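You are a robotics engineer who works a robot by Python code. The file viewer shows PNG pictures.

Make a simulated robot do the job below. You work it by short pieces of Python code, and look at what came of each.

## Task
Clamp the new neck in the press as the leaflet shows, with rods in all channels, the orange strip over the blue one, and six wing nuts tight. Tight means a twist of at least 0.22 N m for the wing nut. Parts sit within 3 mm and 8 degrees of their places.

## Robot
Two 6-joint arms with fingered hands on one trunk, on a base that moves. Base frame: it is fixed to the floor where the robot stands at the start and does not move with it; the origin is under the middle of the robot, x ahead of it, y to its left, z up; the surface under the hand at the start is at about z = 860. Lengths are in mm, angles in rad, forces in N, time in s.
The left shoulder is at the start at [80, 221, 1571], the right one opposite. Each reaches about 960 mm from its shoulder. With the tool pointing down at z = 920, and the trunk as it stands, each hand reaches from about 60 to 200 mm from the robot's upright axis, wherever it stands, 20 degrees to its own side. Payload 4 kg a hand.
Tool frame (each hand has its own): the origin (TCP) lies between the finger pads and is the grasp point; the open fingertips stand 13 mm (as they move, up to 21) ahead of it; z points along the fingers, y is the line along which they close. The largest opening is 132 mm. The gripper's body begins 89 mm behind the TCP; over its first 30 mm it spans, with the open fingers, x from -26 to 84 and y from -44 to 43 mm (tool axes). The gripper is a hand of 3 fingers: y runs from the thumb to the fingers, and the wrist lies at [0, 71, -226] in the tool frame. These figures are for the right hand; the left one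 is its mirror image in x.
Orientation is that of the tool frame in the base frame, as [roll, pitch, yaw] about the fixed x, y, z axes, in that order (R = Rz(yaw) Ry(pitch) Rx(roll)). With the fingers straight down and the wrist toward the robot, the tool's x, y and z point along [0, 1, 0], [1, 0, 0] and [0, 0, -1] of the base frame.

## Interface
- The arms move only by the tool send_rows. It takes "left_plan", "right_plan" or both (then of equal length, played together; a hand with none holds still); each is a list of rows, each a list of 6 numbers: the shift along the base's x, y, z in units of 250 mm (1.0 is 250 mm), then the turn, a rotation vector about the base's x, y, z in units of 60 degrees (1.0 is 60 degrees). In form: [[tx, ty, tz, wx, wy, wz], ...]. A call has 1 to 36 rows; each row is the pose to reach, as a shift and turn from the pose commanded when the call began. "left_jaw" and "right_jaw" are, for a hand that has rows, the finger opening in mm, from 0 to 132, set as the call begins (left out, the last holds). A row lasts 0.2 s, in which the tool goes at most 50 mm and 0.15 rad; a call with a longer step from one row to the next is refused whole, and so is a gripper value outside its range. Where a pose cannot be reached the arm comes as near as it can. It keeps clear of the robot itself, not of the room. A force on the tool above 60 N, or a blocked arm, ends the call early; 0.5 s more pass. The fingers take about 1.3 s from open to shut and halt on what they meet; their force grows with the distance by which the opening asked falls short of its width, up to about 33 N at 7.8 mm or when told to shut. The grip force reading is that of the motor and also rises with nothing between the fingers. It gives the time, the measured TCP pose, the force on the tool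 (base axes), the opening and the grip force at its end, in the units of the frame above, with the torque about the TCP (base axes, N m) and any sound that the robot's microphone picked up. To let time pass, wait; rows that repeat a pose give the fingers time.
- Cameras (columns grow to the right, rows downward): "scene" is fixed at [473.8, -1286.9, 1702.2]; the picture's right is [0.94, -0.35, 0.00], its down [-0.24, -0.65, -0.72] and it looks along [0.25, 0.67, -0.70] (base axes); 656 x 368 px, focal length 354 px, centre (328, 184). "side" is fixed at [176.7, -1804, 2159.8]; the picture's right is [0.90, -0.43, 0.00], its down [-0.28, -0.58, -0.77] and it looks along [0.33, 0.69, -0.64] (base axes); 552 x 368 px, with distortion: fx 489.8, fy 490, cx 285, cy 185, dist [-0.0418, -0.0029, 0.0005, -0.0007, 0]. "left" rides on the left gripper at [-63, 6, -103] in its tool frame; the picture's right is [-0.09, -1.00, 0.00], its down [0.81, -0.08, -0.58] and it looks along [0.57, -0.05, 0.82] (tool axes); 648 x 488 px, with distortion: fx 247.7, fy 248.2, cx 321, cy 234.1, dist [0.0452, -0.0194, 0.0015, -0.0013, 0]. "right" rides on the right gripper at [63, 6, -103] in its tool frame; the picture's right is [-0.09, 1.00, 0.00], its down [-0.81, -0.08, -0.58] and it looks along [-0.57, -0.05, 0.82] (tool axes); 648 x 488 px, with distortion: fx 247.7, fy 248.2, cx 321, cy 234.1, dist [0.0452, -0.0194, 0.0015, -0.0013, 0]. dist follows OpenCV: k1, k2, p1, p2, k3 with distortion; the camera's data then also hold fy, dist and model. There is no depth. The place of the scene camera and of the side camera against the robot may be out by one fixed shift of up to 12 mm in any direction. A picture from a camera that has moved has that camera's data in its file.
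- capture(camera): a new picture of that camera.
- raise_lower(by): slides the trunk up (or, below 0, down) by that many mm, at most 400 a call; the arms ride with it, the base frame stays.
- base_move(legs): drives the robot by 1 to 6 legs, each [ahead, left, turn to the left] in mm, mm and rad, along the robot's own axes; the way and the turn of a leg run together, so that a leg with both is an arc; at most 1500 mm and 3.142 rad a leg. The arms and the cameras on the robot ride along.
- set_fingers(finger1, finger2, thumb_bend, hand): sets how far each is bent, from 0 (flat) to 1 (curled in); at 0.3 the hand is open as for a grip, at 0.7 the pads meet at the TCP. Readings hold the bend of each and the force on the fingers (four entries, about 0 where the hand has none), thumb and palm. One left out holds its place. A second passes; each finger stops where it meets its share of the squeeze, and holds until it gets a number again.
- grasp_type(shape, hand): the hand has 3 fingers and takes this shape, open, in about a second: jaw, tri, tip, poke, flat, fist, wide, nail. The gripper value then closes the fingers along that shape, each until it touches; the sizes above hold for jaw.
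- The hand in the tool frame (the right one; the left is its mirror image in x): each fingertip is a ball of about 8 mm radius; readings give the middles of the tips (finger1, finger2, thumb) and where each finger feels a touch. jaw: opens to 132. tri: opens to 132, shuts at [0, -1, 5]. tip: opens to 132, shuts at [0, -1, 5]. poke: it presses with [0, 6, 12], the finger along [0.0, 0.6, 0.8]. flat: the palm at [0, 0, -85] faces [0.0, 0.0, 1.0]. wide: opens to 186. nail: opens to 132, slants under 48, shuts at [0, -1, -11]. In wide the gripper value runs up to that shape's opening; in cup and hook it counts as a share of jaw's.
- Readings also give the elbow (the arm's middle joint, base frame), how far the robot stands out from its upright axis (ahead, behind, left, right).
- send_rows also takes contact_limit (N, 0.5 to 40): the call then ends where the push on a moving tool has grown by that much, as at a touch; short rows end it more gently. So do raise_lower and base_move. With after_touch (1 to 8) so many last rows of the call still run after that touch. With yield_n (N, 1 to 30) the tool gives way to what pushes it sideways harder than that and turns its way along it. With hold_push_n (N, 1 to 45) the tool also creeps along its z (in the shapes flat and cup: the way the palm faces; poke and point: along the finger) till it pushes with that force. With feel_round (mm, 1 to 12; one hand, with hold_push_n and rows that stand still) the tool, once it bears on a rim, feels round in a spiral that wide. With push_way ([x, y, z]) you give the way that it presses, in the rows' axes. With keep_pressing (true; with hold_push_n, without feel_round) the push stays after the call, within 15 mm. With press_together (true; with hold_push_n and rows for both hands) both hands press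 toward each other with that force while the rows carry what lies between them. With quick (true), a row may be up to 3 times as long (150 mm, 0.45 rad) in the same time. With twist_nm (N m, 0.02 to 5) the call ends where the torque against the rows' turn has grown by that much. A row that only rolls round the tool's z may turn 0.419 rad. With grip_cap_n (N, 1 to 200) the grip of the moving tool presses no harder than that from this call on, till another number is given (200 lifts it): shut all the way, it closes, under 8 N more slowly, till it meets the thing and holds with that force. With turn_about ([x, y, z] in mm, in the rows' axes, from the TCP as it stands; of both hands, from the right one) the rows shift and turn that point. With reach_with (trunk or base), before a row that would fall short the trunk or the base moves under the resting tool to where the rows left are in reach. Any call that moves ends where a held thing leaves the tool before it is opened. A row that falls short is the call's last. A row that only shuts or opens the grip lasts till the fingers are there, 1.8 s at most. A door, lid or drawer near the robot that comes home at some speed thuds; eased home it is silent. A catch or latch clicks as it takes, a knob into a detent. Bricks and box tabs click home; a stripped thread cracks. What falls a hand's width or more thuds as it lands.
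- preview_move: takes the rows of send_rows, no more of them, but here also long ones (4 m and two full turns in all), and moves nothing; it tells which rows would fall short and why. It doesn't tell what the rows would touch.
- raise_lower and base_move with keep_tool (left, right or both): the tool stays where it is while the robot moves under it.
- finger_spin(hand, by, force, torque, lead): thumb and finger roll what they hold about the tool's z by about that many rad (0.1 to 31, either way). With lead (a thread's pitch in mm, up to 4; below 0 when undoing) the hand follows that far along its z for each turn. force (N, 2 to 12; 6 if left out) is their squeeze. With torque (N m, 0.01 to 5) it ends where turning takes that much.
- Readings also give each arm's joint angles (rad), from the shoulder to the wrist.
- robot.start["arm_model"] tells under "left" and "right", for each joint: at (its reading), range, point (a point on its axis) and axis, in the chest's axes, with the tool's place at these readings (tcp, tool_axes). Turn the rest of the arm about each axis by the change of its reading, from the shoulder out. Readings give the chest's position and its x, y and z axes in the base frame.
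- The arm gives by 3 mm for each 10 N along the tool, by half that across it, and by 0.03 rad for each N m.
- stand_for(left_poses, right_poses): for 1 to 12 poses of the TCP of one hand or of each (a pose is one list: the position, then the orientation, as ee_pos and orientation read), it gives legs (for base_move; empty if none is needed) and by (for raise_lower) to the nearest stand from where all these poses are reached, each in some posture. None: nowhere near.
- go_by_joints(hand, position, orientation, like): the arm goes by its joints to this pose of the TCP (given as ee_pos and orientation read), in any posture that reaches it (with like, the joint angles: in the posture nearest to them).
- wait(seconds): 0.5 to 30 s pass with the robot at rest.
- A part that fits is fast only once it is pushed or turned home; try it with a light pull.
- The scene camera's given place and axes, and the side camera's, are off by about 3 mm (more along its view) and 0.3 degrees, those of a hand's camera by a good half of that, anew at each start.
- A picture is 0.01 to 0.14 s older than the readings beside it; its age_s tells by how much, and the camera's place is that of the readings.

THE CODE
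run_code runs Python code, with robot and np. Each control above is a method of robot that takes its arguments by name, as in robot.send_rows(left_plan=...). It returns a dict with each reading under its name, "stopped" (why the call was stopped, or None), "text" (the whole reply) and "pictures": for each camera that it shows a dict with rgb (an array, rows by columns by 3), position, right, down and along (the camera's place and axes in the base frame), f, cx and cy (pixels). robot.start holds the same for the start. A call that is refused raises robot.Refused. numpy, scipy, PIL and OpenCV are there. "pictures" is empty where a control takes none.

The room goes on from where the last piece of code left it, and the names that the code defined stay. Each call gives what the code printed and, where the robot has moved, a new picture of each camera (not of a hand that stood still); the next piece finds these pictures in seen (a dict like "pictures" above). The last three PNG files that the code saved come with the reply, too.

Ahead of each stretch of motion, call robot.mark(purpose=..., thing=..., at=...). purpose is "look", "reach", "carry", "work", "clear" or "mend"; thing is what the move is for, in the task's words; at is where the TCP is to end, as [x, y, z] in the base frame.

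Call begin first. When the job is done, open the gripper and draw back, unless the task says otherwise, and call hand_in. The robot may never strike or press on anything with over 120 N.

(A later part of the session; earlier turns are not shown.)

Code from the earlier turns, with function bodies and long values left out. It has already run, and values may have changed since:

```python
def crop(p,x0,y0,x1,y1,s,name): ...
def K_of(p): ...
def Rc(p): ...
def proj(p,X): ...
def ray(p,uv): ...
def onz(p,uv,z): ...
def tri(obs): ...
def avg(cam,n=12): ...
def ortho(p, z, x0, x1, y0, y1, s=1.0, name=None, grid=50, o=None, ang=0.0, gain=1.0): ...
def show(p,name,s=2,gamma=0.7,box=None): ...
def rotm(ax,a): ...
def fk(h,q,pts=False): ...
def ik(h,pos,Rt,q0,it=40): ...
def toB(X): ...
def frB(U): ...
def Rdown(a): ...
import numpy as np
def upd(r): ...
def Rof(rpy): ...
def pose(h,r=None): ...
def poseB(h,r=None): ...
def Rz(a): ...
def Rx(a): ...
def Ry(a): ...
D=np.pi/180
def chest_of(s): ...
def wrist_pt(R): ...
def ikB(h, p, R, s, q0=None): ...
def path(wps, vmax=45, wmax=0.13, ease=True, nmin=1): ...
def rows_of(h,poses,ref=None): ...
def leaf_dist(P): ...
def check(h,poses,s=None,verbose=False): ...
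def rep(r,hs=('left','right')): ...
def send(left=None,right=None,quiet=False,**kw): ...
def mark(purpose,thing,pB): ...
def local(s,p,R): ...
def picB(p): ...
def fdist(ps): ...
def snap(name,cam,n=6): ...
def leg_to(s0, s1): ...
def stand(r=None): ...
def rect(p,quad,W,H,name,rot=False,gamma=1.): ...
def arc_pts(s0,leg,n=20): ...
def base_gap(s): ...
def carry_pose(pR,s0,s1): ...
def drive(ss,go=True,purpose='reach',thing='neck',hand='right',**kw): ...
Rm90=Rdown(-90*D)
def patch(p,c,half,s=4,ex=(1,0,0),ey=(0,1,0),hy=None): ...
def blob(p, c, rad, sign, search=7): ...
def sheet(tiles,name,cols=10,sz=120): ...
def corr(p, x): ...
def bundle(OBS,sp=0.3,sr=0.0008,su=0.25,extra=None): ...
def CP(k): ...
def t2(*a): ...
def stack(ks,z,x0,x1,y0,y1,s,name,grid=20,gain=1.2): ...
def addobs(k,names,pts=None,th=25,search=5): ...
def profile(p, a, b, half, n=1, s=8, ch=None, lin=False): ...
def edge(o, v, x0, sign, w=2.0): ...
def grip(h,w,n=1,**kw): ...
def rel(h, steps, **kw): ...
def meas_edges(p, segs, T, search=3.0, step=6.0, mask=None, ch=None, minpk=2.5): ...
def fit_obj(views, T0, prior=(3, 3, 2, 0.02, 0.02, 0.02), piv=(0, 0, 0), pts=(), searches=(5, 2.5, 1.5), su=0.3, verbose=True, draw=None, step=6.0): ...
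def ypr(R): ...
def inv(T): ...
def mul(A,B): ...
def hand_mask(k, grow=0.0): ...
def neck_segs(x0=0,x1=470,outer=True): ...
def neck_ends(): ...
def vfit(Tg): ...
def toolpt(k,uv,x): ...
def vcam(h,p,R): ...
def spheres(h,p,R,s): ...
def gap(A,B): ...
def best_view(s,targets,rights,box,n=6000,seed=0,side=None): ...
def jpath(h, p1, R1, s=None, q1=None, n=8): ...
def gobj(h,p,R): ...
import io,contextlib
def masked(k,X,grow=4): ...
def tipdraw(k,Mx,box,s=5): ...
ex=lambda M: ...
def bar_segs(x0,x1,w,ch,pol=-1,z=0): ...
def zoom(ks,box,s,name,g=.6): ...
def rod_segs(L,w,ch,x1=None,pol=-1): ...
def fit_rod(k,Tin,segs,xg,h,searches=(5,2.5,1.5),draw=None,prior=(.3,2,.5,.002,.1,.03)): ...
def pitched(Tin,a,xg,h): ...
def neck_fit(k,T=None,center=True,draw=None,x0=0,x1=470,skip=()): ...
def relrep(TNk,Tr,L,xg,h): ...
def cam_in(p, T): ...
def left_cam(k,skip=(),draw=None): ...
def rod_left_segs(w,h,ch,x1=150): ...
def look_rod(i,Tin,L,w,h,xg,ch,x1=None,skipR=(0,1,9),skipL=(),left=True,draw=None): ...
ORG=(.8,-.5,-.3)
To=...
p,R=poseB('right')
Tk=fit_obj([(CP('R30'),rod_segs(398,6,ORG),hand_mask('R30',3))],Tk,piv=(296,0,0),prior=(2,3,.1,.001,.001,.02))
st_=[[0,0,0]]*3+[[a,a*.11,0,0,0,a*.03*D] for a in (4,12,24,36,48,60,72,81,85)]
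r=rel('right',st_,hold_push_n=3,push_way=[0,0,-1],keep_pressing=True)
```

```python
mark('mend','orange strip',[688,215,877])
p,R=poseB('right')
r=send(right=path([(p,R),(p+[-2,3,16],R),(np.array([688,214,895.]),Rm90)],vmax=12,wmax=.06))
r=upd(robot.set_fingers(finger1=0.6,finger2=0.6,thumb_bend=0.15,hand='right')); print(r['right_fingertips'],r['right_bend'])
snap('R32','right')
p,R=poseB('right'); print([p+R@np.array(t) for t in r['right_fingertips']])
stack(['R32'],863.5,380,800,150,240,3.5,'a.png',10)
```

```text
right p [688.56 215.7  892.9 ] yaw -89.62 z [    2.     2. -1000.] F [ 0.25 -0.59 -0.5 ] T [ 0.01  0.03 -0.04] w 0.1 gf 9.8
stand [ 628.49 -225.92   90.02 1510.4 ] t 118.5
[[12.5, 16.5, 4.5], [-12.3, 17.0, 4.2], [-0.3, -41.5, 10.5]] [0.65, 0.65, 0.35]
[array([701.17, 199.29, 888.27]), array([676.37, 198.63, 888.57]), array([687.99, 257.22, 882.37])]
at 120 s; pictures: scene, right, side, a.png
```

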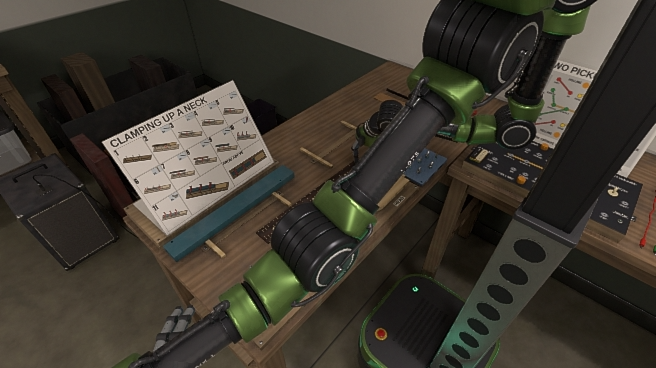

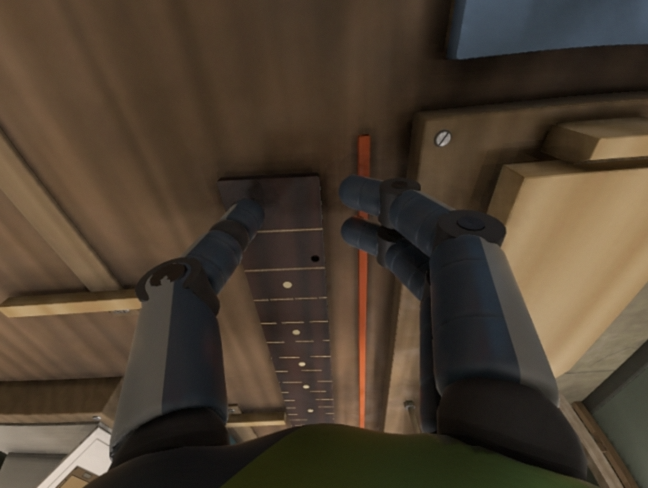

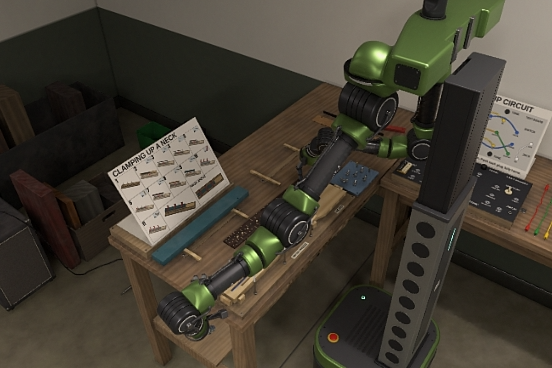

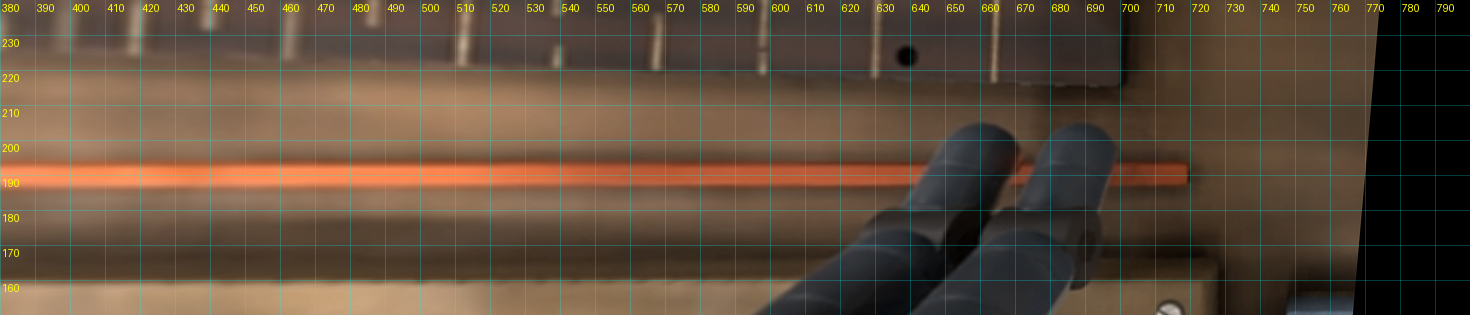

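```python
r=upd(robot.set_fingers(thumb_bend=0.0,hand='right')); print(r['right_fingertips'],r['right_bend'],r['clock'])
snap('R33','right')
p,R=poseB('right'); print([p+R@np.array(t) for t in r['right_fingertips']])
```

```text
[[12.3, 24.3, 5.2], [-11.4, 24.1, 5.2], [0.2, -89.9, -4.6]] [0.6, 0.6, 0.31] 121.4
[array([701.03, 191.49, 887.59]), array([677.33, 191.54, 887.54]), array([688.16, 305.6 , 897.54])]
at 121 s; pictures: scene, right, side
```

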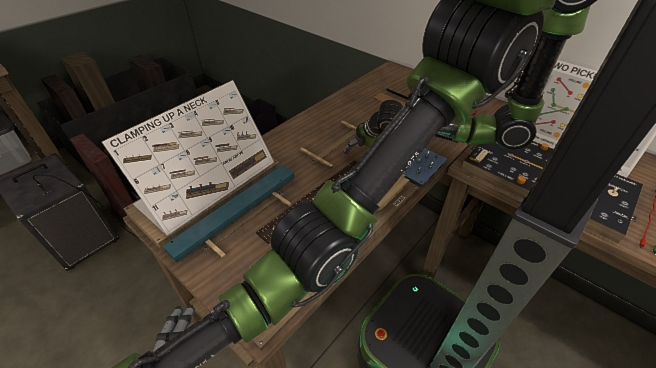

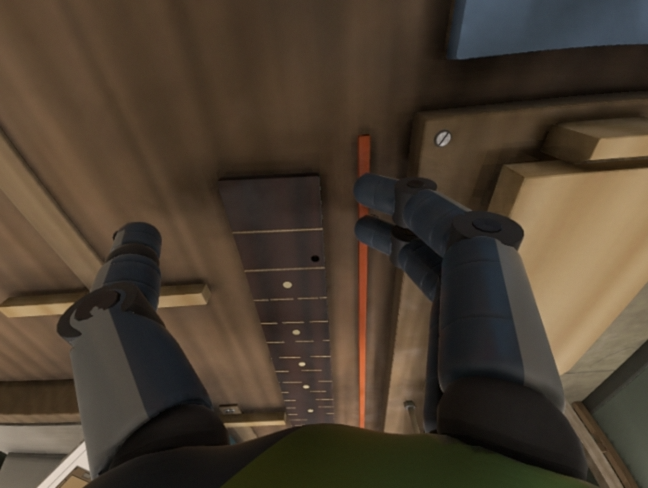

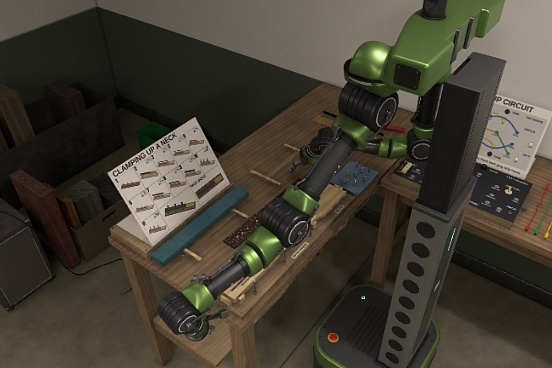

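```python
r=rel('right',[[0,-1,-5],[0,-1.7,-10],[0,-1.7,-13.5]])
r=rel('right',[[0,0,0]]*5,hold_push_n=2.5,push_way=[0,0,-1],keep_pressing=True); print(r.get('right_touch'),r['right_finger forces'],r['right_fingertips'])
snap('R34','right')
Tk=fit_obj([(CP('R34'),bar_segs(3,396,6,ORG),hand_mask('R34',3))],Tk,piv=(370,0,0),prior=(2,3,.1,.001,.001,.02)); print(Tk[0],ypr(Tk[1]),Tk[0]+Tk[1]@[370,0,0])
p,R=poseB('right'); print([p+R@np.array(t) for t in r['right_fingertips']])
```

```text
right p [690.44 213.91 880.4 ] yaw -89.62 z [    2.     2. -1000.] F [-0.16 -0.94 -0.5 ] T [ 0.03 -0.03  0.  ] w 110.3 gf 0.1
stand [ 628.49 -225.92   90.02 1510.4 ] t 122.6
right p [688.58 214.68 878.6 ] yaw -89.51 z [    1.    -2. -1000.] F [ 0.12 -0.63  3.2 ] T [-0.08 -0.02  0.02] w 115.1 gf 2.2
stand [ 628.66 -226.24   90.02 1510.5 ] t 124.0
  meanF [ 0.45 -0.05  2.05]
[[10.8, 24.4, 15.4], [-12.0, 24.0, 14.5], None] [1.9, 2.3, 0.0, 0.0, 0.1, 0.1] [[12.3, 24.3, 5.2], [-11.8, 24.8, 4.7], [-0.2, -104.3, -15.5]]
  seg res px 0:-0.10(26) 1:-0.10(25) | mad 0.10
  dx [-0.   -0.67  0.  ] drot deg [-0.    0.   -0.23]
[317.44 190.87 863.83] [-0.06  0.   -0.  ] [687.44 190.47 863.8 ]
[array([701.09, 190.47, 873.45]), array([677.  , 189.77, 873.93]), array([687.47, 318.99, 893.93])]
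at 124 s; pictures: scene, right, side
```

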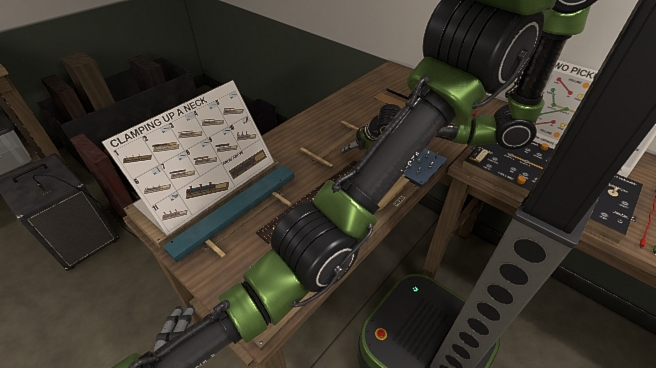

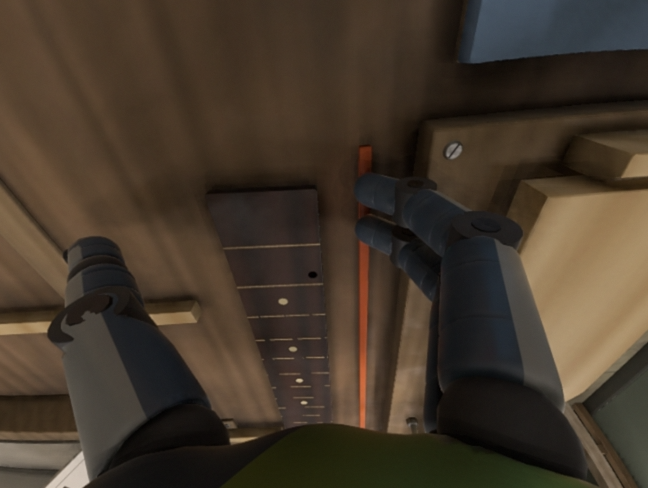

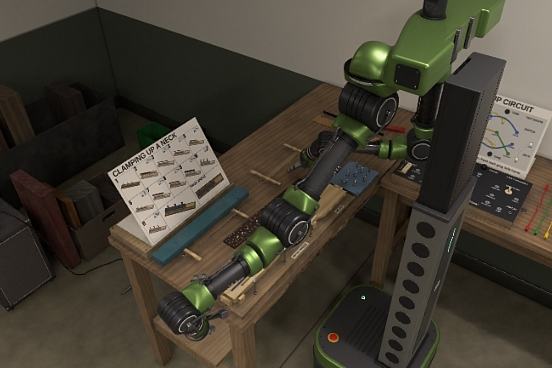

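```python
p,R=poseB('right'); c0=p+R@np.array([0,24.3,14.8])
def slide(du,dv,a):
    Q=Rz(a*D); return c0+[du,dv,0]+Q@(p-c0),Q@R
wp=[(p,R),slide(60,13,-.8),slide(112,18.7,-1.4)]
pr=path(wp,vmax=12,wmax=.05); w=check('right',pr); print(c0,pr[-1][0])
assert w[0]>0.012
mark('work','orange strip',pr[-1][0])
r=send(right=pr,hold_push_n=2.5,push_way=[0,0,-1]); print(r.get('right_touch'),r['right_finger forces'],r['right_joint angles'])
snap('R35','right')
stack(['R35'],863.5,500,880,150,250,3.8,'a.png',10)
```

```text
right 11 rows: joint margin 0.08, stretch left 196, leaflet gap 251, arm lowest z 1052, max dq 0.04
[688.8  190.35 863.84] [801.17 233.37 878.6 ]
STOPPED: stopped in row 6 (right hand): the held thing left the tool; the commanded pose is now the measured one
right p [724.01 221.38 877.9 ] yaw -90.14 z [    3.    -3. -1000.] F [ 0.05  0.31 -0.5 ] T [ 0.04 -0.02  0.02] w 114.8 gf 0.1
stand [ 628.4  -225.88   90.02 1510.4 ] t 125.6
None [0.0, 0.0, 0.0, 0.1, 0.0, 0.0] [-0.4, -0.166, 0.0, 1.758, -0.309, -0.96, -2.646]
at 126 s; pictures: scene, right, side, a.png
```

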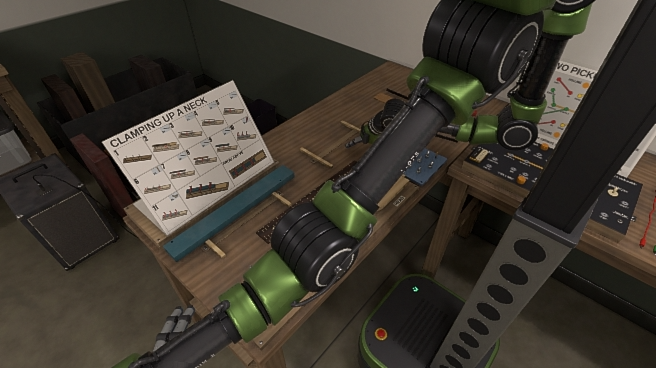

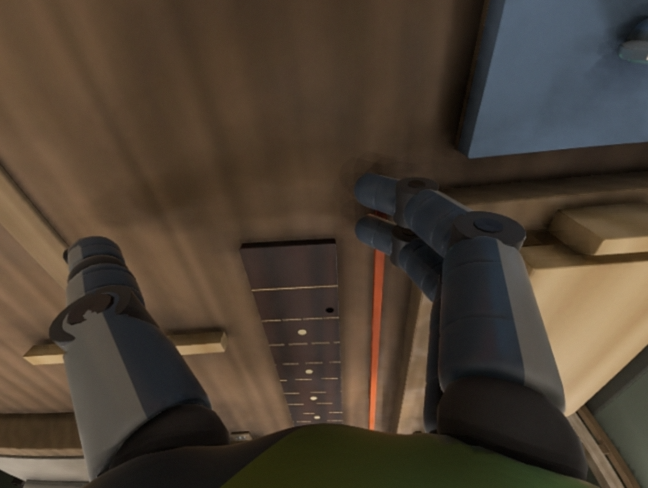

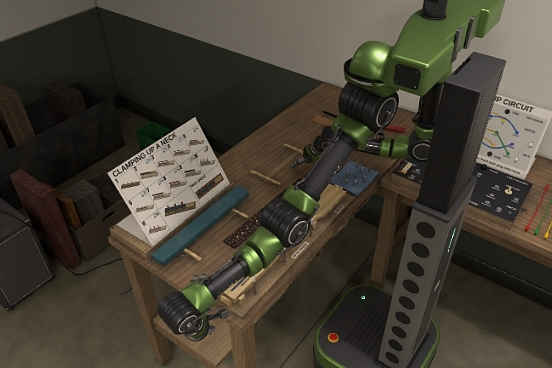

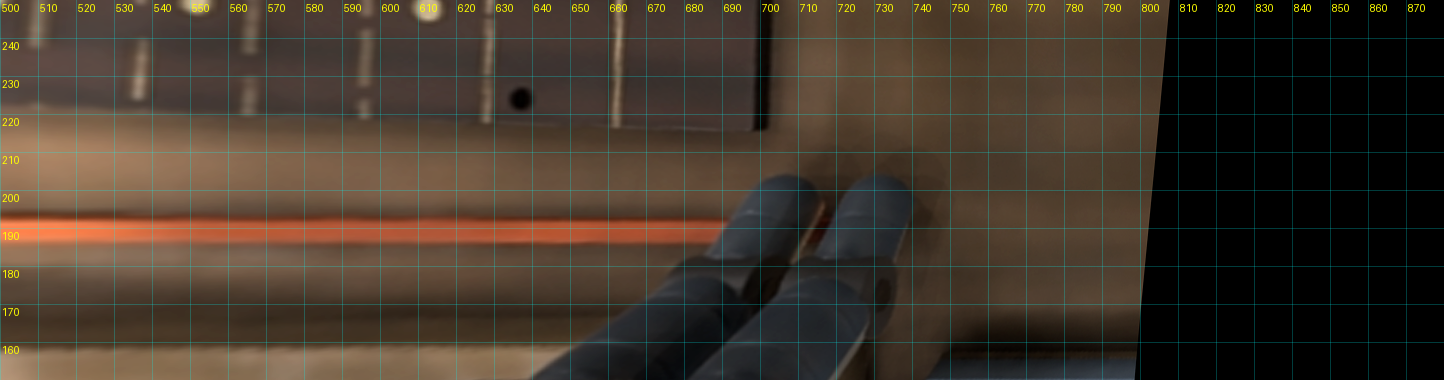

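```python
Tk=fit_obj([(CP('R35'),bar_segs(3,380,6,ORG),hand_mask('R35',3))],Tk,piv=(300,0,0),prior=(2,3,.1,.001,.001,.02)); print(Tk[0],ypr(Tk[1]))
Rg=Rx(4*D)@Rm90; f1=np.array([12,24.3,15.])
tgt=np.array([307,Tk[0][1],872.])-Rg@f1; print(tgt)
mark('mend','orange strip',tgt)
p,R=poseB('right')
pr=path([(p,R),(p+[-20,0,25],Rg),(np.array([520,tgt[1]+4,915.]),Rg),(tgt+[25,2,22],Rg),(tgt,Rg)],vmax=42); check('right',pr)
r=send(right=pr); snap('R36','right')
Tk=fit_obj([(CP('R36'),rod_segs(398,6,ORG),hand_mask('R36',1))],(Tk[0]+[2,0,0],Tk[1]),piv=(30,0,0),prior=(3,3,.1,.001,.001,.005)); print(Tk[0],ypr(Tk[1]))
p,R=poseB('right'); print([p+R@np.array(t) for t in r['right_fingertips']])
stack(['R36'],863.5,260,400,160,230,8,'a.png',10)
```

```text
seg res px 0:-0.03(25) 1:-0.02(24) | mad 0.06
  dx [-0.   -1.18  0.  ] drot deg [-0.    0.   -0.07]
[317.43 190.03 863.83] [-0.13  0.   -0.  ]
[295.   213.23 888.66]
right 13 rows: joint margin 0.19, stretch left -16, leaflet gap 139, arm lowest z 1064, max dq 0.53
right p [301.32 214.23 898.7 ] yaw -90.20 z [  -1.   68. -998.] F [ 0.44 -0.24 -0.7 ] T [-0.03  0.01 -0.01] w 115.2 gf 0.0
stand [ 625.28 -223.87   90.02 1508.5 ] t 129.1
  seg res px 0:0.03(24) 1:-0.02(23) 2:0.00(1) | mad 0.12
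  dx [ 0.06  0.12 -0.  ] drot deg [ 0.    0.   -0.03]
[319.49 190.16 863.83] [-0.16  0.   -0.  ]
[array([313.53, 190.29, 891.86]), array([288.93, 190.25, 892.28]), array([301.5 , 317.24, 921.21])]
at 129 s; pictures: scene, right, side, a.png
```

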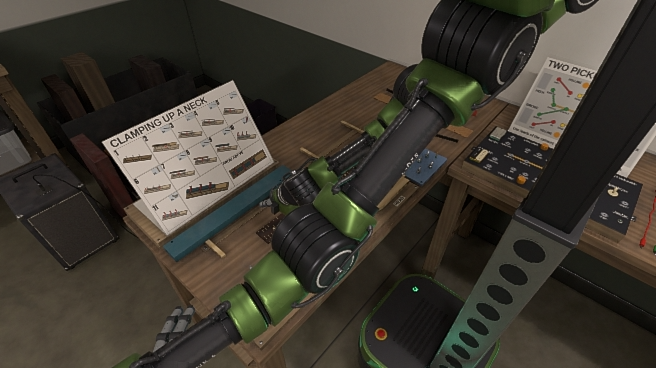

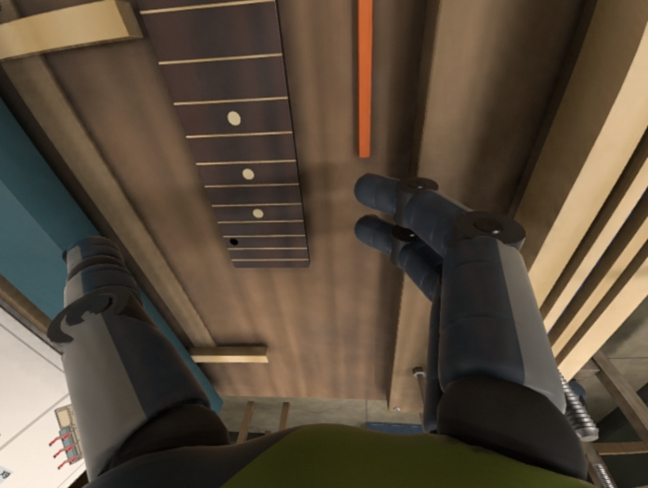

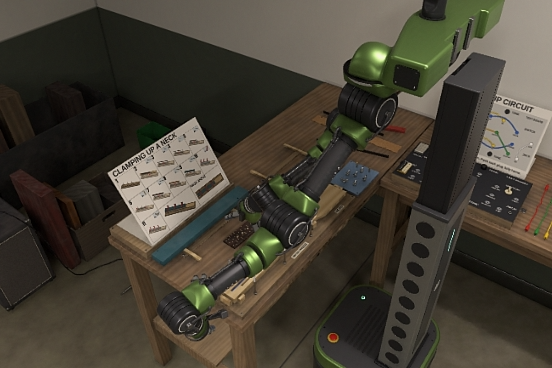

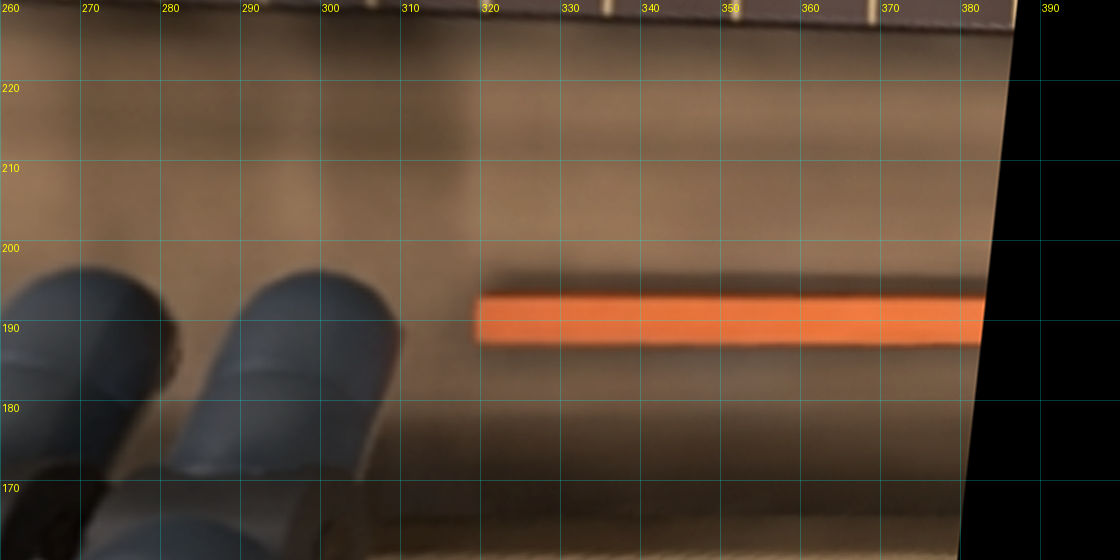

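```python
r=upd(robot.raise_lower(by=-55,keep_tool='both')); rep(r)
p,R=poseB('right'); print([p+R@np.array(t) for t in r['right_fingertips']]); print(ikB('right',[293,213,875],Rg,stand())[:3])
```

```text
left p [ -83.9    39.25 1047.4 ] yaw 57.64 z [ 715.  466. -521.] F [ 0.05  0.09 -0.2 ] T [-0.   -0.01  0.  ] w 131.8 gf 0.0
right p [301.79 213.41 895.8 ] yaw -90.14 z [   0.   70. -998.] F [-0.36 -0.26 -0.7 ] T [ 0.02 -0.01 -0.02] w 115.2 gf 0.0
stand [ 625.43 -224.86   90.02 1505.  ] t 130.3
[array([314.03, 189.5 , 888.92]), array([289.43, 189.43, 889.31]), array([301.84, 316.38, 918.52])]
(array([-1.11,  0.87,  0.  ,  0.22, -0.89, -0.92, -1.53]), np.float64(0.18673889073758015), np.float64(-19.244778363947944))
at 130 s; pictures: scene, side
```

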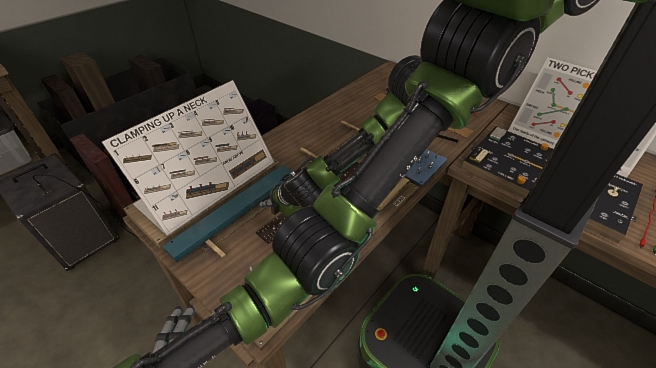

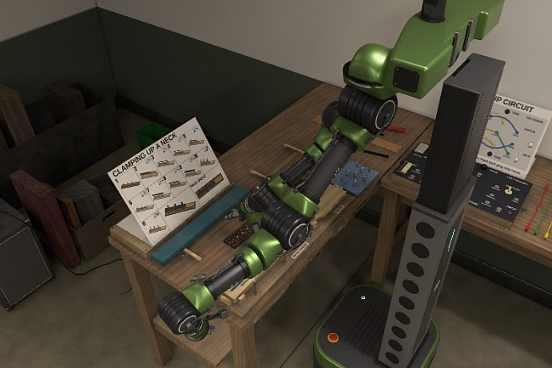

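```python
print(r['stopped'],[l for l in r['text'].split('\n') if ':' not in l or 'short' in l or 'keep' in l])
p,R=poseB('right'); print('cmd offset unknown; lifting')
r=send(right=path([(p,R),(p+[0,0,50],R)],vmax=25))
r=upd(robot.raise_lower(by=-55,keep_tool='left')); rep(r)
p,R=poseB('right'); print([p+R@np.array(t) for t in r['right_fingertips']]); print(ikB('right',[293,213,875],Rg,stand())[:3])
```

```text
None []
cmd offset unknown; lifting
right p [301.63 213.95 899.6 ] yaw -90.14 z [   0.   70. -998.] F [-0.15 -0.49 -0.1 ] T [0.03 0.02 0.  ] w 115.2 gf 0.0
stand [ 625.39 -224.72   90.02 1505.  ] t 131.4
left p [ -84.84   37.71 1048.6 ] yaw 57.56 z [ 715.  466. -521.] F [ 0.22 -0.01  0.2 ] T [-0.01  0.   -0.01] w 131.8 gf 0.1
right p [298.84 211.7  872.8 ] yaw -89.98 z [  -3.   59. -998.] F [ 4.98 -4.47 20.5 ] T [-0.48 -0.14  0.06] w 111.8 gf 10.5
stand [ 627.62 -226.71   90.02 1467.8 ] t 132.9
[array([310.94, 190.9 , 868.74]), array([286.74, 190.5 , 868.69]), array([298.64, 314.91, 894.38])]
(array([-1.11,  0.92,  0.  ,  0.22, -0.86, -0.95, -1.57]), np.float64(0.18673889073758015), np.float64(-1.6606831732268574))
at 133 s; pictures: scene, right, side
```

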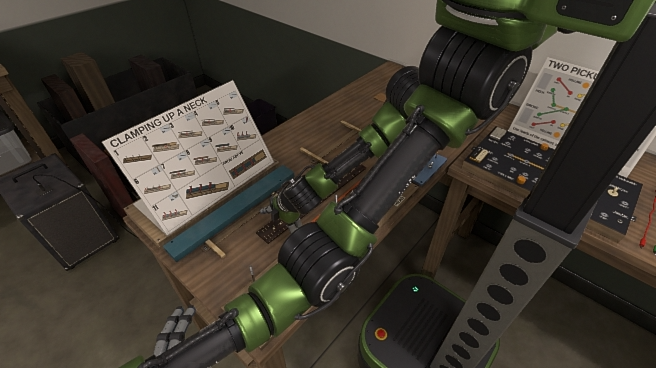

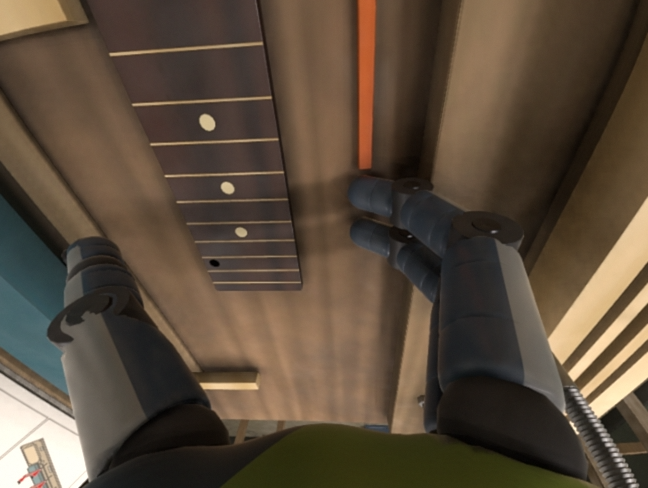

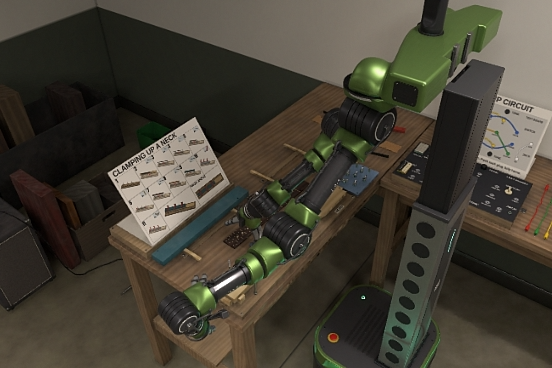

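```python
print(r['stopped']); print(r['text'][:300]); print(r['right_joint angles'],r['right_fingertips'],r.get('right_touch'))
import re
def cmd_tips(h,row=(0,0,0,0,0,0)):
    t=robot.preview_move(**{h+'_plan':[list(row)]})['text']; print(t.split('\n')[0])
    m=re.search(r'\(base frame\): (\[\[.*\]\])',t); return toB(np.array(eval(m.group(1))))
print(cmd_tips('right'))
print(cmd_tips('right',[0,0,.1,0,0,0]))
```

```text
None
clock: 132.9
left_ee_pos: [335.4, -968.7, 1048.6]
left_orientation: [2.131, 0.198, 2.762]
left_force: [0.2, 0.1, 0.2]
left_torque: [-0.01, 0.0, -0.01]
left_width: 131.8
left_finger_force: 0.1
left_shape: jaw
left_bend: [0.3, 0.3, 0.3]
left_finger forces: [0.0, 0.0, 0.0, 0.1, 0.1, 0.0]
left_fingertip
[-1.112, 1.025, 0.0, 0.0, -0.925, -0.876, -1.463] [[12.1, 21.0, 2.8], [-12.1, 21.4, 2.9], [-0.2, -104.3, -15.5]] [[12.5, 20.1, 12.1], [-10.5, 20.2, 12.4], None]
every row is in reach
[[313.39 192.03 859.  ]
 [289.68 192.21 859.  ]
 [301.03 315.38 885.  ]]
right hand would fall short: row 1 (row 1: joint 3 at its end (1 is at the shoulder); short by 23.0 mm and 0.0 rad; another posture of the arm reaches the last pose; with reach_with the robot looks for a place from which the rows are in reach)
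[[313.39 192.03 884.  ]
 [289.68 192.21 884.  ]
 [301.03 315.38 910.  ]]
at 133 s; pictures: scene, side
```

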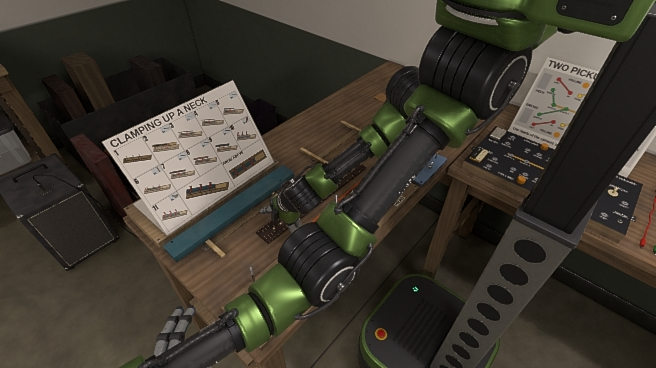

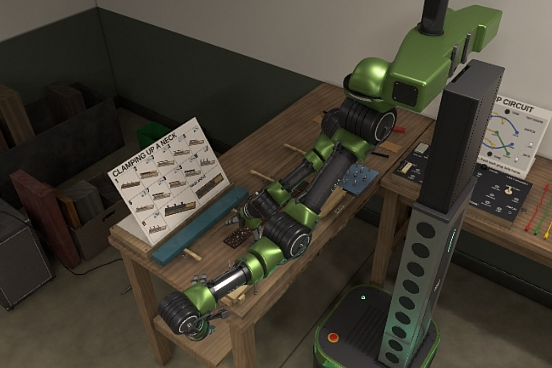

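```python
mark('mend','orange strip',[297,213,915])
r=upd(robot.raise_lower(by=28,keep_tool='left')); rep(r)
Rg=Ry(15*D)@Rx(4*D)@Rm90
tgt=np.array([306,190.1,862.])-Rg@f1; print(tgt,ikB('right',tgt,Rg,stand())[:3])
if poseB('right')[0][2]>884:
    r=gobj('right',tgt+[0,0,38],Rg)
    snap('R37','right')
```

```text
STOPPED: the held thing left the tool; the commanded pose is now the measured one
left p [ -85.5    39.87 1047.8 ] yaw 57.75 z [ 711.  467. -525.] F [ 0.49 -0.15  0.2 ] T [ 0.   -0.01  0.  ] w 131.8 gf 0.1
right p [301.87 212.91 882.1 ] yaw -90.02 z [   2.   70. -998.] F [-0.14 -0.04  0.1 ] T [-0.03 -0.01 -0.02] w 115.5 gf 0.1
stand [ 625.55 -223.56   90.02 1486.1 ] t 134.1
[298.72 213.29 881.2 ] (array([-1.06,  0.55,  0.  ,  0.85, -0.7 , -0.92, -1.67]), np.float64(0.8034955163675066), np.float64(36.80314390929493))
at 134 s; pictures: scene, right, side
```

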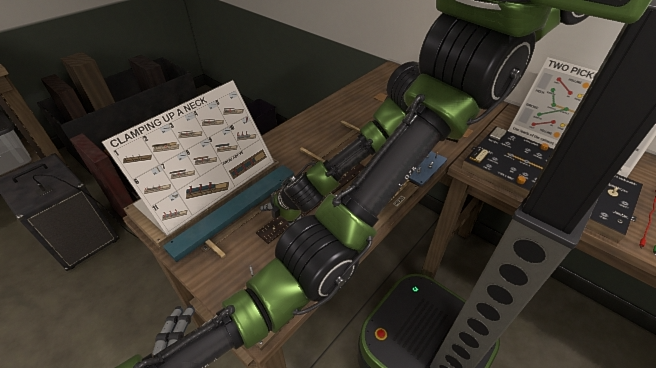

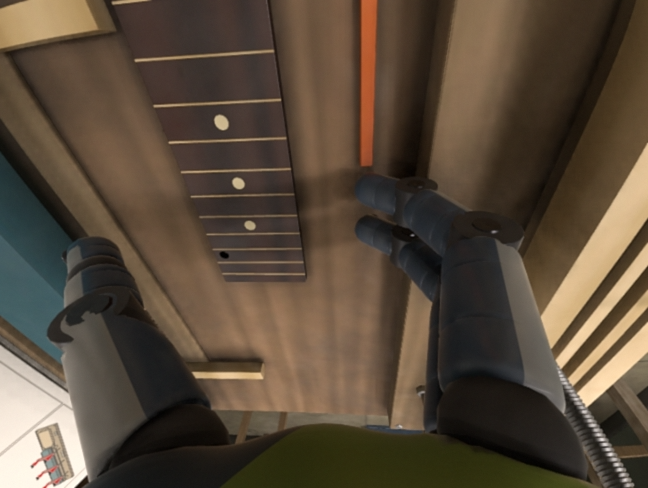

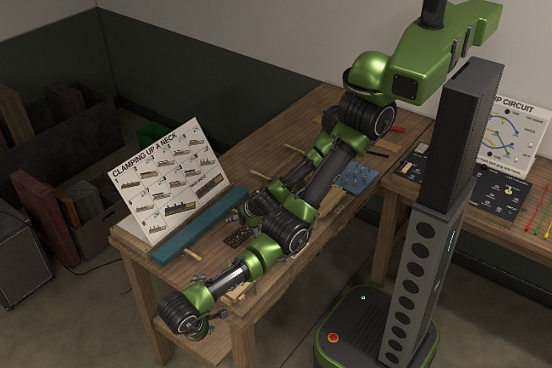

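```python
for dz in (38,60):
    w=jpath('right',tgt+[0,0,dz],Rg,n=10); print(dz,[np.round(p+R@f1).tolist() for p,R in w])
w=jpath('right',tgt+[0,0,45],Rg,n=20); zs=[(p+R@f1)[2] for p,R in w]; print(np.round(zs))
if min(zs)>=zs[0]-2:
    r=gobj('right',tgt+[0,0,45],Rg); snap('R37','right')
```

```text
38 [[314.0, 190.0, 865.0], [304.0, 194.0, 870.0], [300.0, 197.0, 869.0], [297.0, 199.0, 869.0], [295.0, 201.0, 870.0], [294.0, 201.0, 872.0], [294.0, 201.0, 875.0], [296.0, 200.0, 879.0], [298.0, 197.0, 885.0], [302.0, 195.0, 891.0], [306.0, 190.0, 900.0]]
60 [[314.0, 190.0, 865.0], [304.0, 195.0, 872.0], [298.0, 199.0, 872.0], [295.0, 201.0, 875.0], [292.0, 203.0, 878.0], [291.0, 204.0, 882.0], [292.0, 203.0, 888.0], [293.0, 202.0, 894.0], [297.0, 199.0, 902.0], [301.0, 195.0, 911.0], [306.0, 190.0, 922.0]]
[865. 871. 870. 870. 870. 870. 871. 871. 872. 874. 875. 877. 879. 881. 884. 887. 890. 894. 898. 902. 907.]
right p [299.76 212.57 925.1 ] yaw -91.08 z [-256.   72. -964.] F [-0.52  0.73  1.  ] T [ 0.02 -0.03 -0.01] w 115.2 gf 0.1
stand [ 627.22 -224.91   90.02 1486.1 ] t 137.1
[-1.07, 0.513, 0.0, 1.058, -0.644, -1.051, -1.787]
at 137 s; pictures: scene, right, side
```

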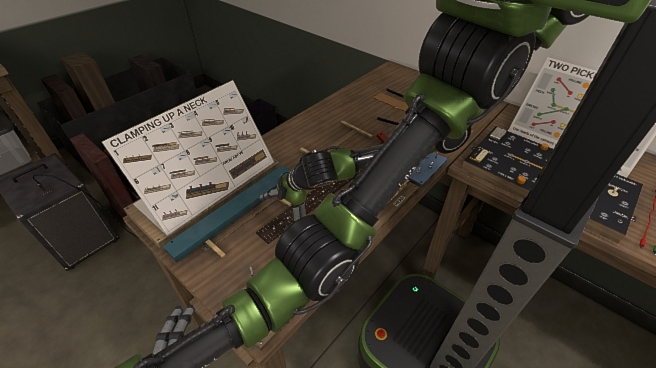

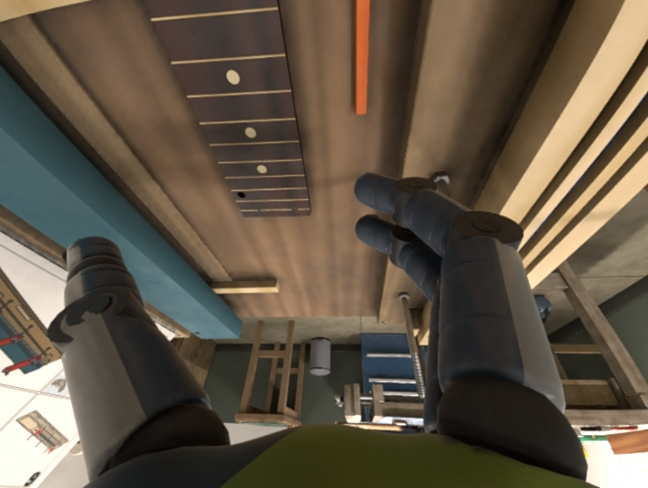

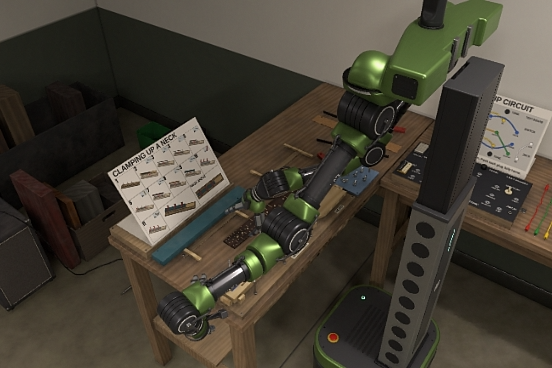

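```python
_send=send
def send(left=None,right=None,quiet=False,force=False,**kw):
    for h,ps in (('left',left),('right',right)):
        if ps is not None:
            with contextlib.redirect_stdout(io.StringIO()) as f: w=check(h,ps)
            if not force and (w[0]<0.01 or w[1]<8 or w[2]<15 or w[3]<985): raise RuntimeError('not sent: '+f.getvalue())
    return _send(left,right,quiet,**kw)
Tk=fit_obj([(CP('R37'),rod_segs(398,6,ORG),hand_mask('R37',1))],Tk,piv=(30,0,0),prior=(3,3,.1,.001,.001,.005)); print(Tk[0],ypr(Tk[1]))
tgt=np.array([307,Tk[0][1],864.])-Rg@f1
mark('work','orange strip',tgt+[112,0,-3])
r=send(right=path([poseB('right'),(tgt,Rg)],vmax=18))
r=rel('right',[[0,0,-1],[0,0,-2],[0,0,-2],[0,0,-2],[2,0,-2],[6,0,-2],[12,0,-2],[20,0,-2],[28,0,-2],[36,0,-2],[40,0,-2]],hold_push_n=1.2,push_way=[0,0,-1]); print(r.get('right_touch'),r['right_finger forces'])
snap('R38','right')
stack(['R38'],863.5,300,440,160,230,8,'a.png',10)
```

```text
seg res px 0:-0.39(16) 1:-0.17(16) 2:0.04(1) | mad 0.23
  dx [0.81 1.55 0.  ] drot deg [-0.    0.    0.01]
[320.31 191.71 863.83] [-0.14  0.   -0.  ]
right p [299.96 215.07 884.7 ] yaw -90.92 z [-256.   68. -964.] F [-0.5 -0.3  0.2] T [-0.01  0.    0.  ] w 115.2 gf 0.1
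stand [ 627.18 -224.77   90.02 1486.1 ] t 138.3
right p [339.58 214.54 880.2 ] yaw -90.92 z [-256.   68. -964.] F [-0.72 -0.07  1.1 ] T [-0.03 -0.01  0.  ] w 114.3 gf 0.9
stand [ 627.39 -225.22   90.02 1486.1 ] t 141.2
[[16.2, 22.6, 12.9], None, None] [0.9, 0.1, 0.0, 0.0, 0.0, 0.0]
at 141 s; pictures: scene, right, side, a.png
```

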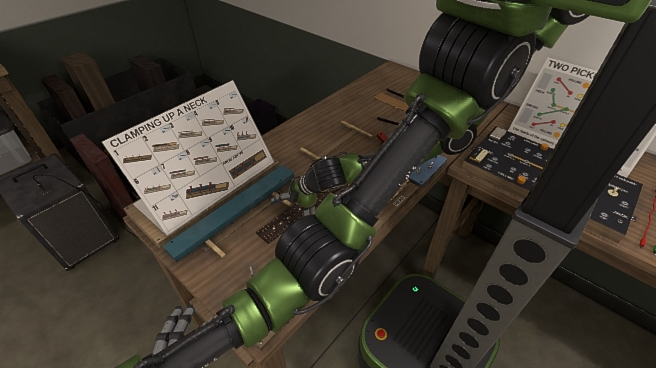

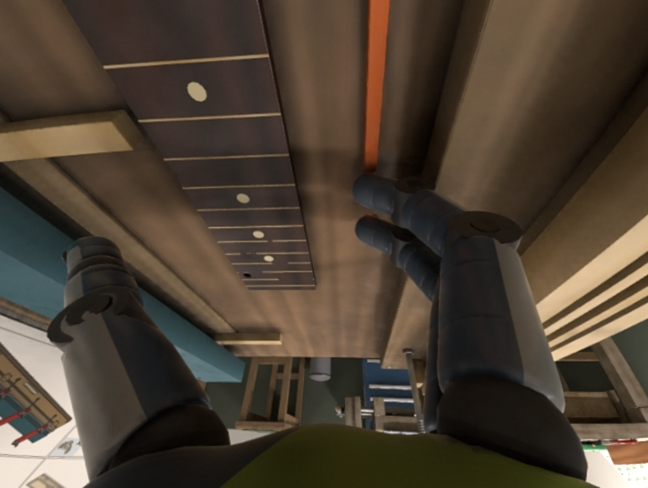

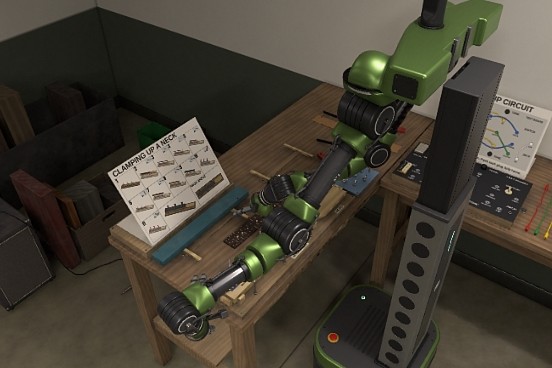

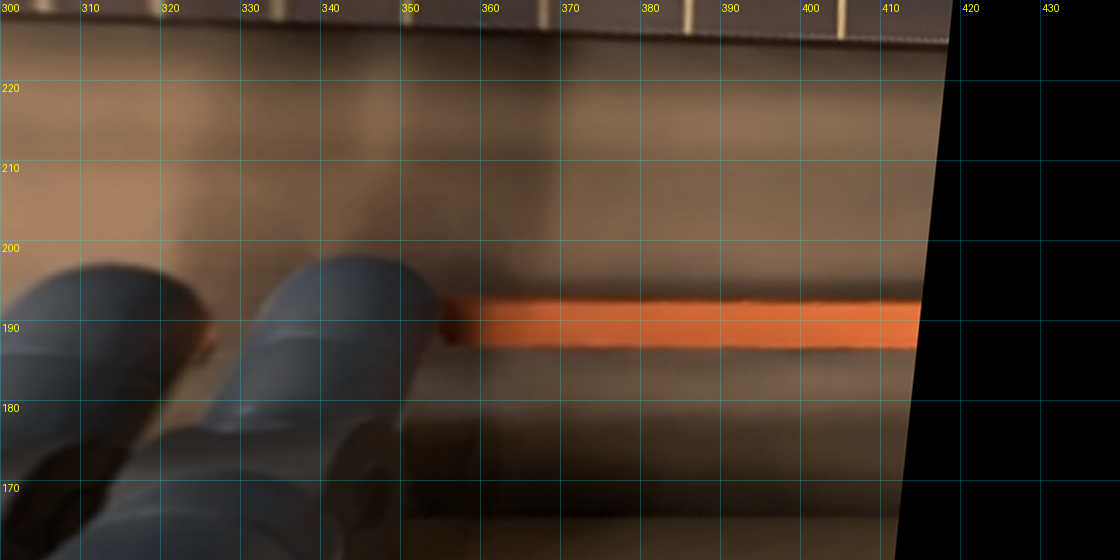

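```python
r=rel('right',[[a,-min(1.3,a*.05),0] for a in (4,12,22,32,42,52,61,66,68)],hold_push_n=1.2,push_way=[0,0,-1]); print(r.get('right_touch'))
snap('R39','right')
p,R=poseB('right'); Rs=Rz(3*D)@Rm90; mid=np.array([0,24.3,15.])
tgt=np.array([748,176,890.])-Rs@mid; print(tgt)
pr=path([(p,R),(p+[-2,2,22],R),(np.array([520,218,925.]),Rm90),(np.array([700,210,925.]),Rs),(tgt,Rs)],vmax=42)
mark('reach','orange strip',tgt)
r=send(right=pr); snap('R40','right')
stack(['R40'],863.5,560,860,140,240,5,'a.png',10)
p,R=poseB('right'); print([p+R@np.array(t) for t in r['right_fingertips']])
```

```text
right p [406.94 213.95 880.2 ] yaw -90.93 z [-258.   68. -964.] F [-0.81 -0.25  3.6 ] T [-0.09  0.02 -0.05] w 115.1 gf 1.5
stand [ 626.5  -224.98   90.02 1486.1 ] t 143.5
[[16.9, 25.5, 10.3], None, None]
[746.73 200.27 905.  ]
right p [748.13 199.88 905.3 ] yaw -87.16 z [   -4.    -3. -1000.] F [-0.23 -0.22  0.  ] T [0.01 0.   0.02] w 115.6 gf 0.0
stand [ 627.52 -225.18   90.02 1486.6 ] t 146.3
[array([760.77, 174.77, 900.62]), array([737.52, 175.11, 899.91]), array([742.82, 304.09, 920.53])]
at 146 s; pictures: scene, right, side, a.png
```

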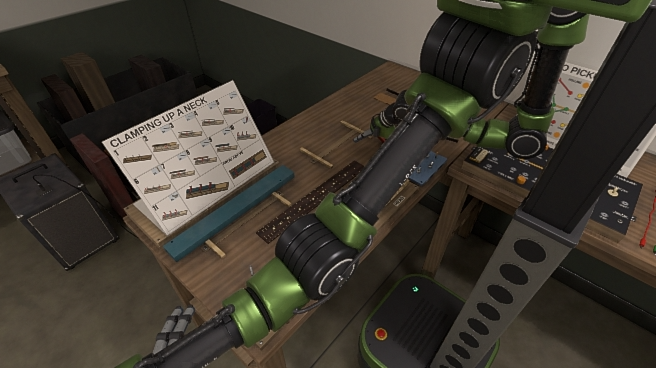

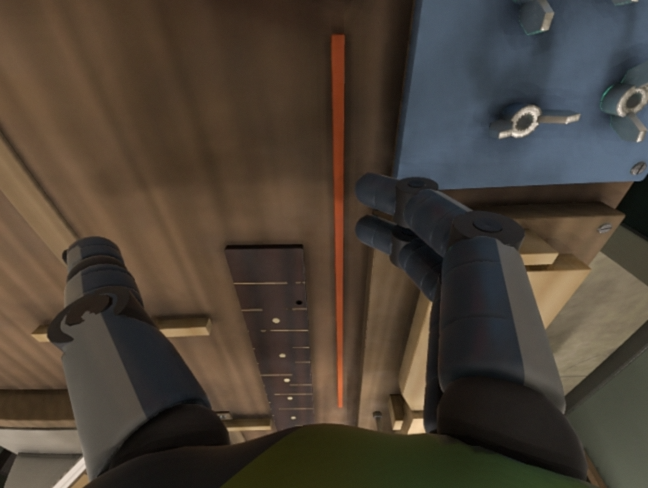

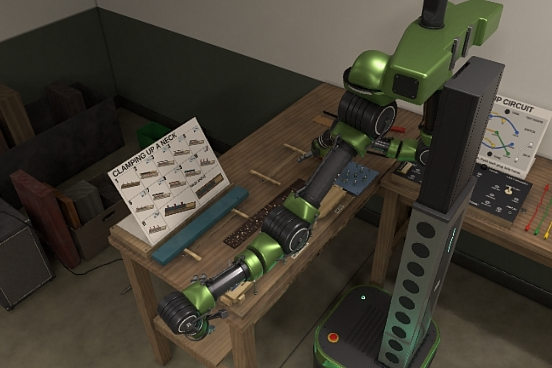

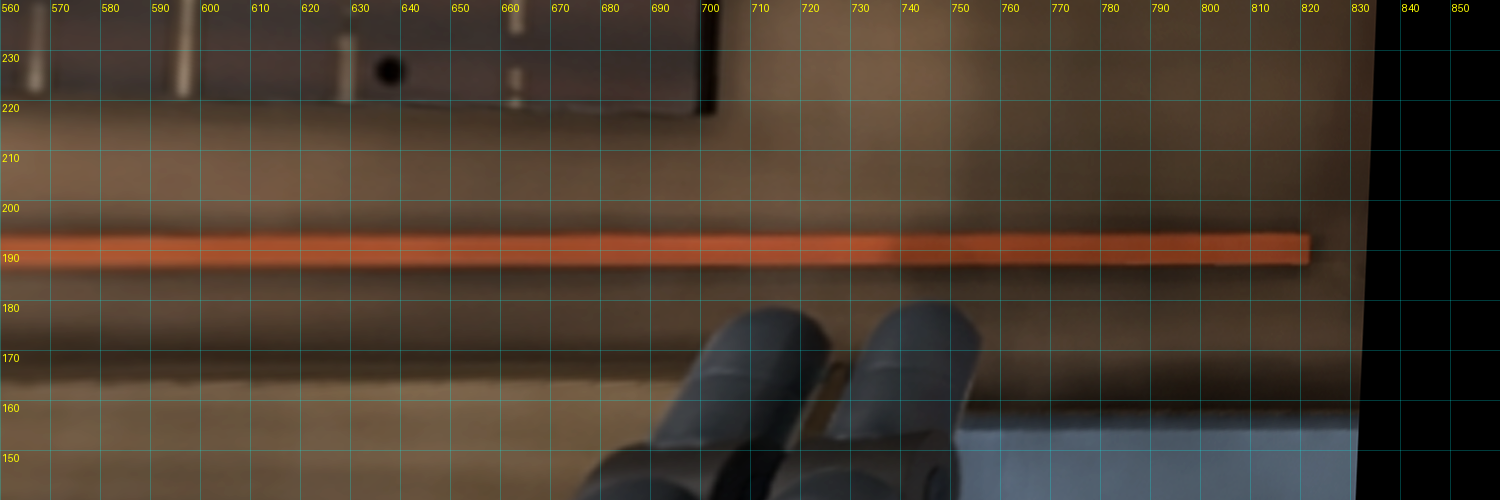

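```python
Rs=Rz(4*D)@Rx(-5*D)@Rm90
tgt=np.array([750,179.5,863.])-Rs@mid
mark('work','orange strip',tgt+[0,27,-3])
r=send(right=path([poseB('right'),(tgt+[0,0,8],Rs),(tgt,Rs)],vmax=12,wmax=.05))
r=rel('right',[[0,0,-1],[0,0,-1.5],[0,0,-1.5],[0,1,-1.5]]+[[-a*.07,a,-1.5] for a in (4,9,14,19,24,27,28)],hold_push_n=1.2,push_way=[0,0,-1]); print(r.get('right_touch'))
p,R=poseB('right'); Rs=Rz(6*D)@Rm90
mark('reach','orange strip',[749,214,860])
r=send(right=path([(p,R),(p+[0,-5,15],R),(np.array([749,214,930.]),Rs)],vmax=25))
r=upd(robot.grasp_type(shape='nail',hand='right'))
r=grip('right',62,grip_cap_n=30); snap('R41','right')
r=grip('right',16); snap('R42','right')
stack(['R42'],863.5,560,860,140,260,5,'a.png',10); zoom(['R41'],(60,140,600,330),2.5,'b.png')
```

```text
right p [747.51 205.09 875.9 ] yaw -86.03 z [  10.  -84. -996.] F [0.07 0.76 0.3 ] T [-0.02  0.03 -0.01] w 115.6 gf 0.1
stand [ 627.61 -225.23   90.02 1486.6 ] t 147.5
right p [744.81 232.94 872.  ] yaw -86.03 z [  10.  -84. -996.] F [-0.42 -0.79  0.4 ] T [0.01 0.   0.01] w 115.6 gf 0.2
stand [ 627.53 -224.96   90.02 1486.6 ] t 150.1
None
right p [749.95 214.33 931.9 ] yaw -83.67 z [    4.    -1. -1000.] F [-0.66  0.24 -0.3 ] T [-0.01  0.   -0.01] w 115.6 gf 0.0
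stand [ 627.57 -225.09   90.02 1486.6 ] t 151.4
right p [749.9  214.24 931.9 ] yaw -83.67 z [    4.    -3. -1000.] F [ 0.44 -0.46  0.2 ] T [-0.03 -0.02  0.  ] w 62.3 gf 0.0
stand [ 627.61 -225.23   90.02 1486.6 ] t 154.2
  tips [[11.8, 34.7, -1.1], [-11.6, 35.3, -0.4], [0.9, -34.7, -2.2]] ff [0.0, 0.0, 0.0, 0.1, 0.0, 0.1] touch None
right p [749.9  214.24 931.9 ] yaw -83.67 z [    4.    -3. -1000.] F [ 0.21 -0.45  1.1 ] T [-0.01  0.02  0.  ] w 15.2 gf 0.0
stand [ 627.61 -225.23   90.02 1486.6 ] t 156.0
  tips [[12.0, 15.0, -11.5], [-13.0, 15.0, -10.8], [-0.2, -16.0, -11.8]] ff [0.0, 0.0, 0.0, 0.0, 0.0, 0.0] touch None
at 156 s; pictures: scene, right, side, a.png, b.png
```

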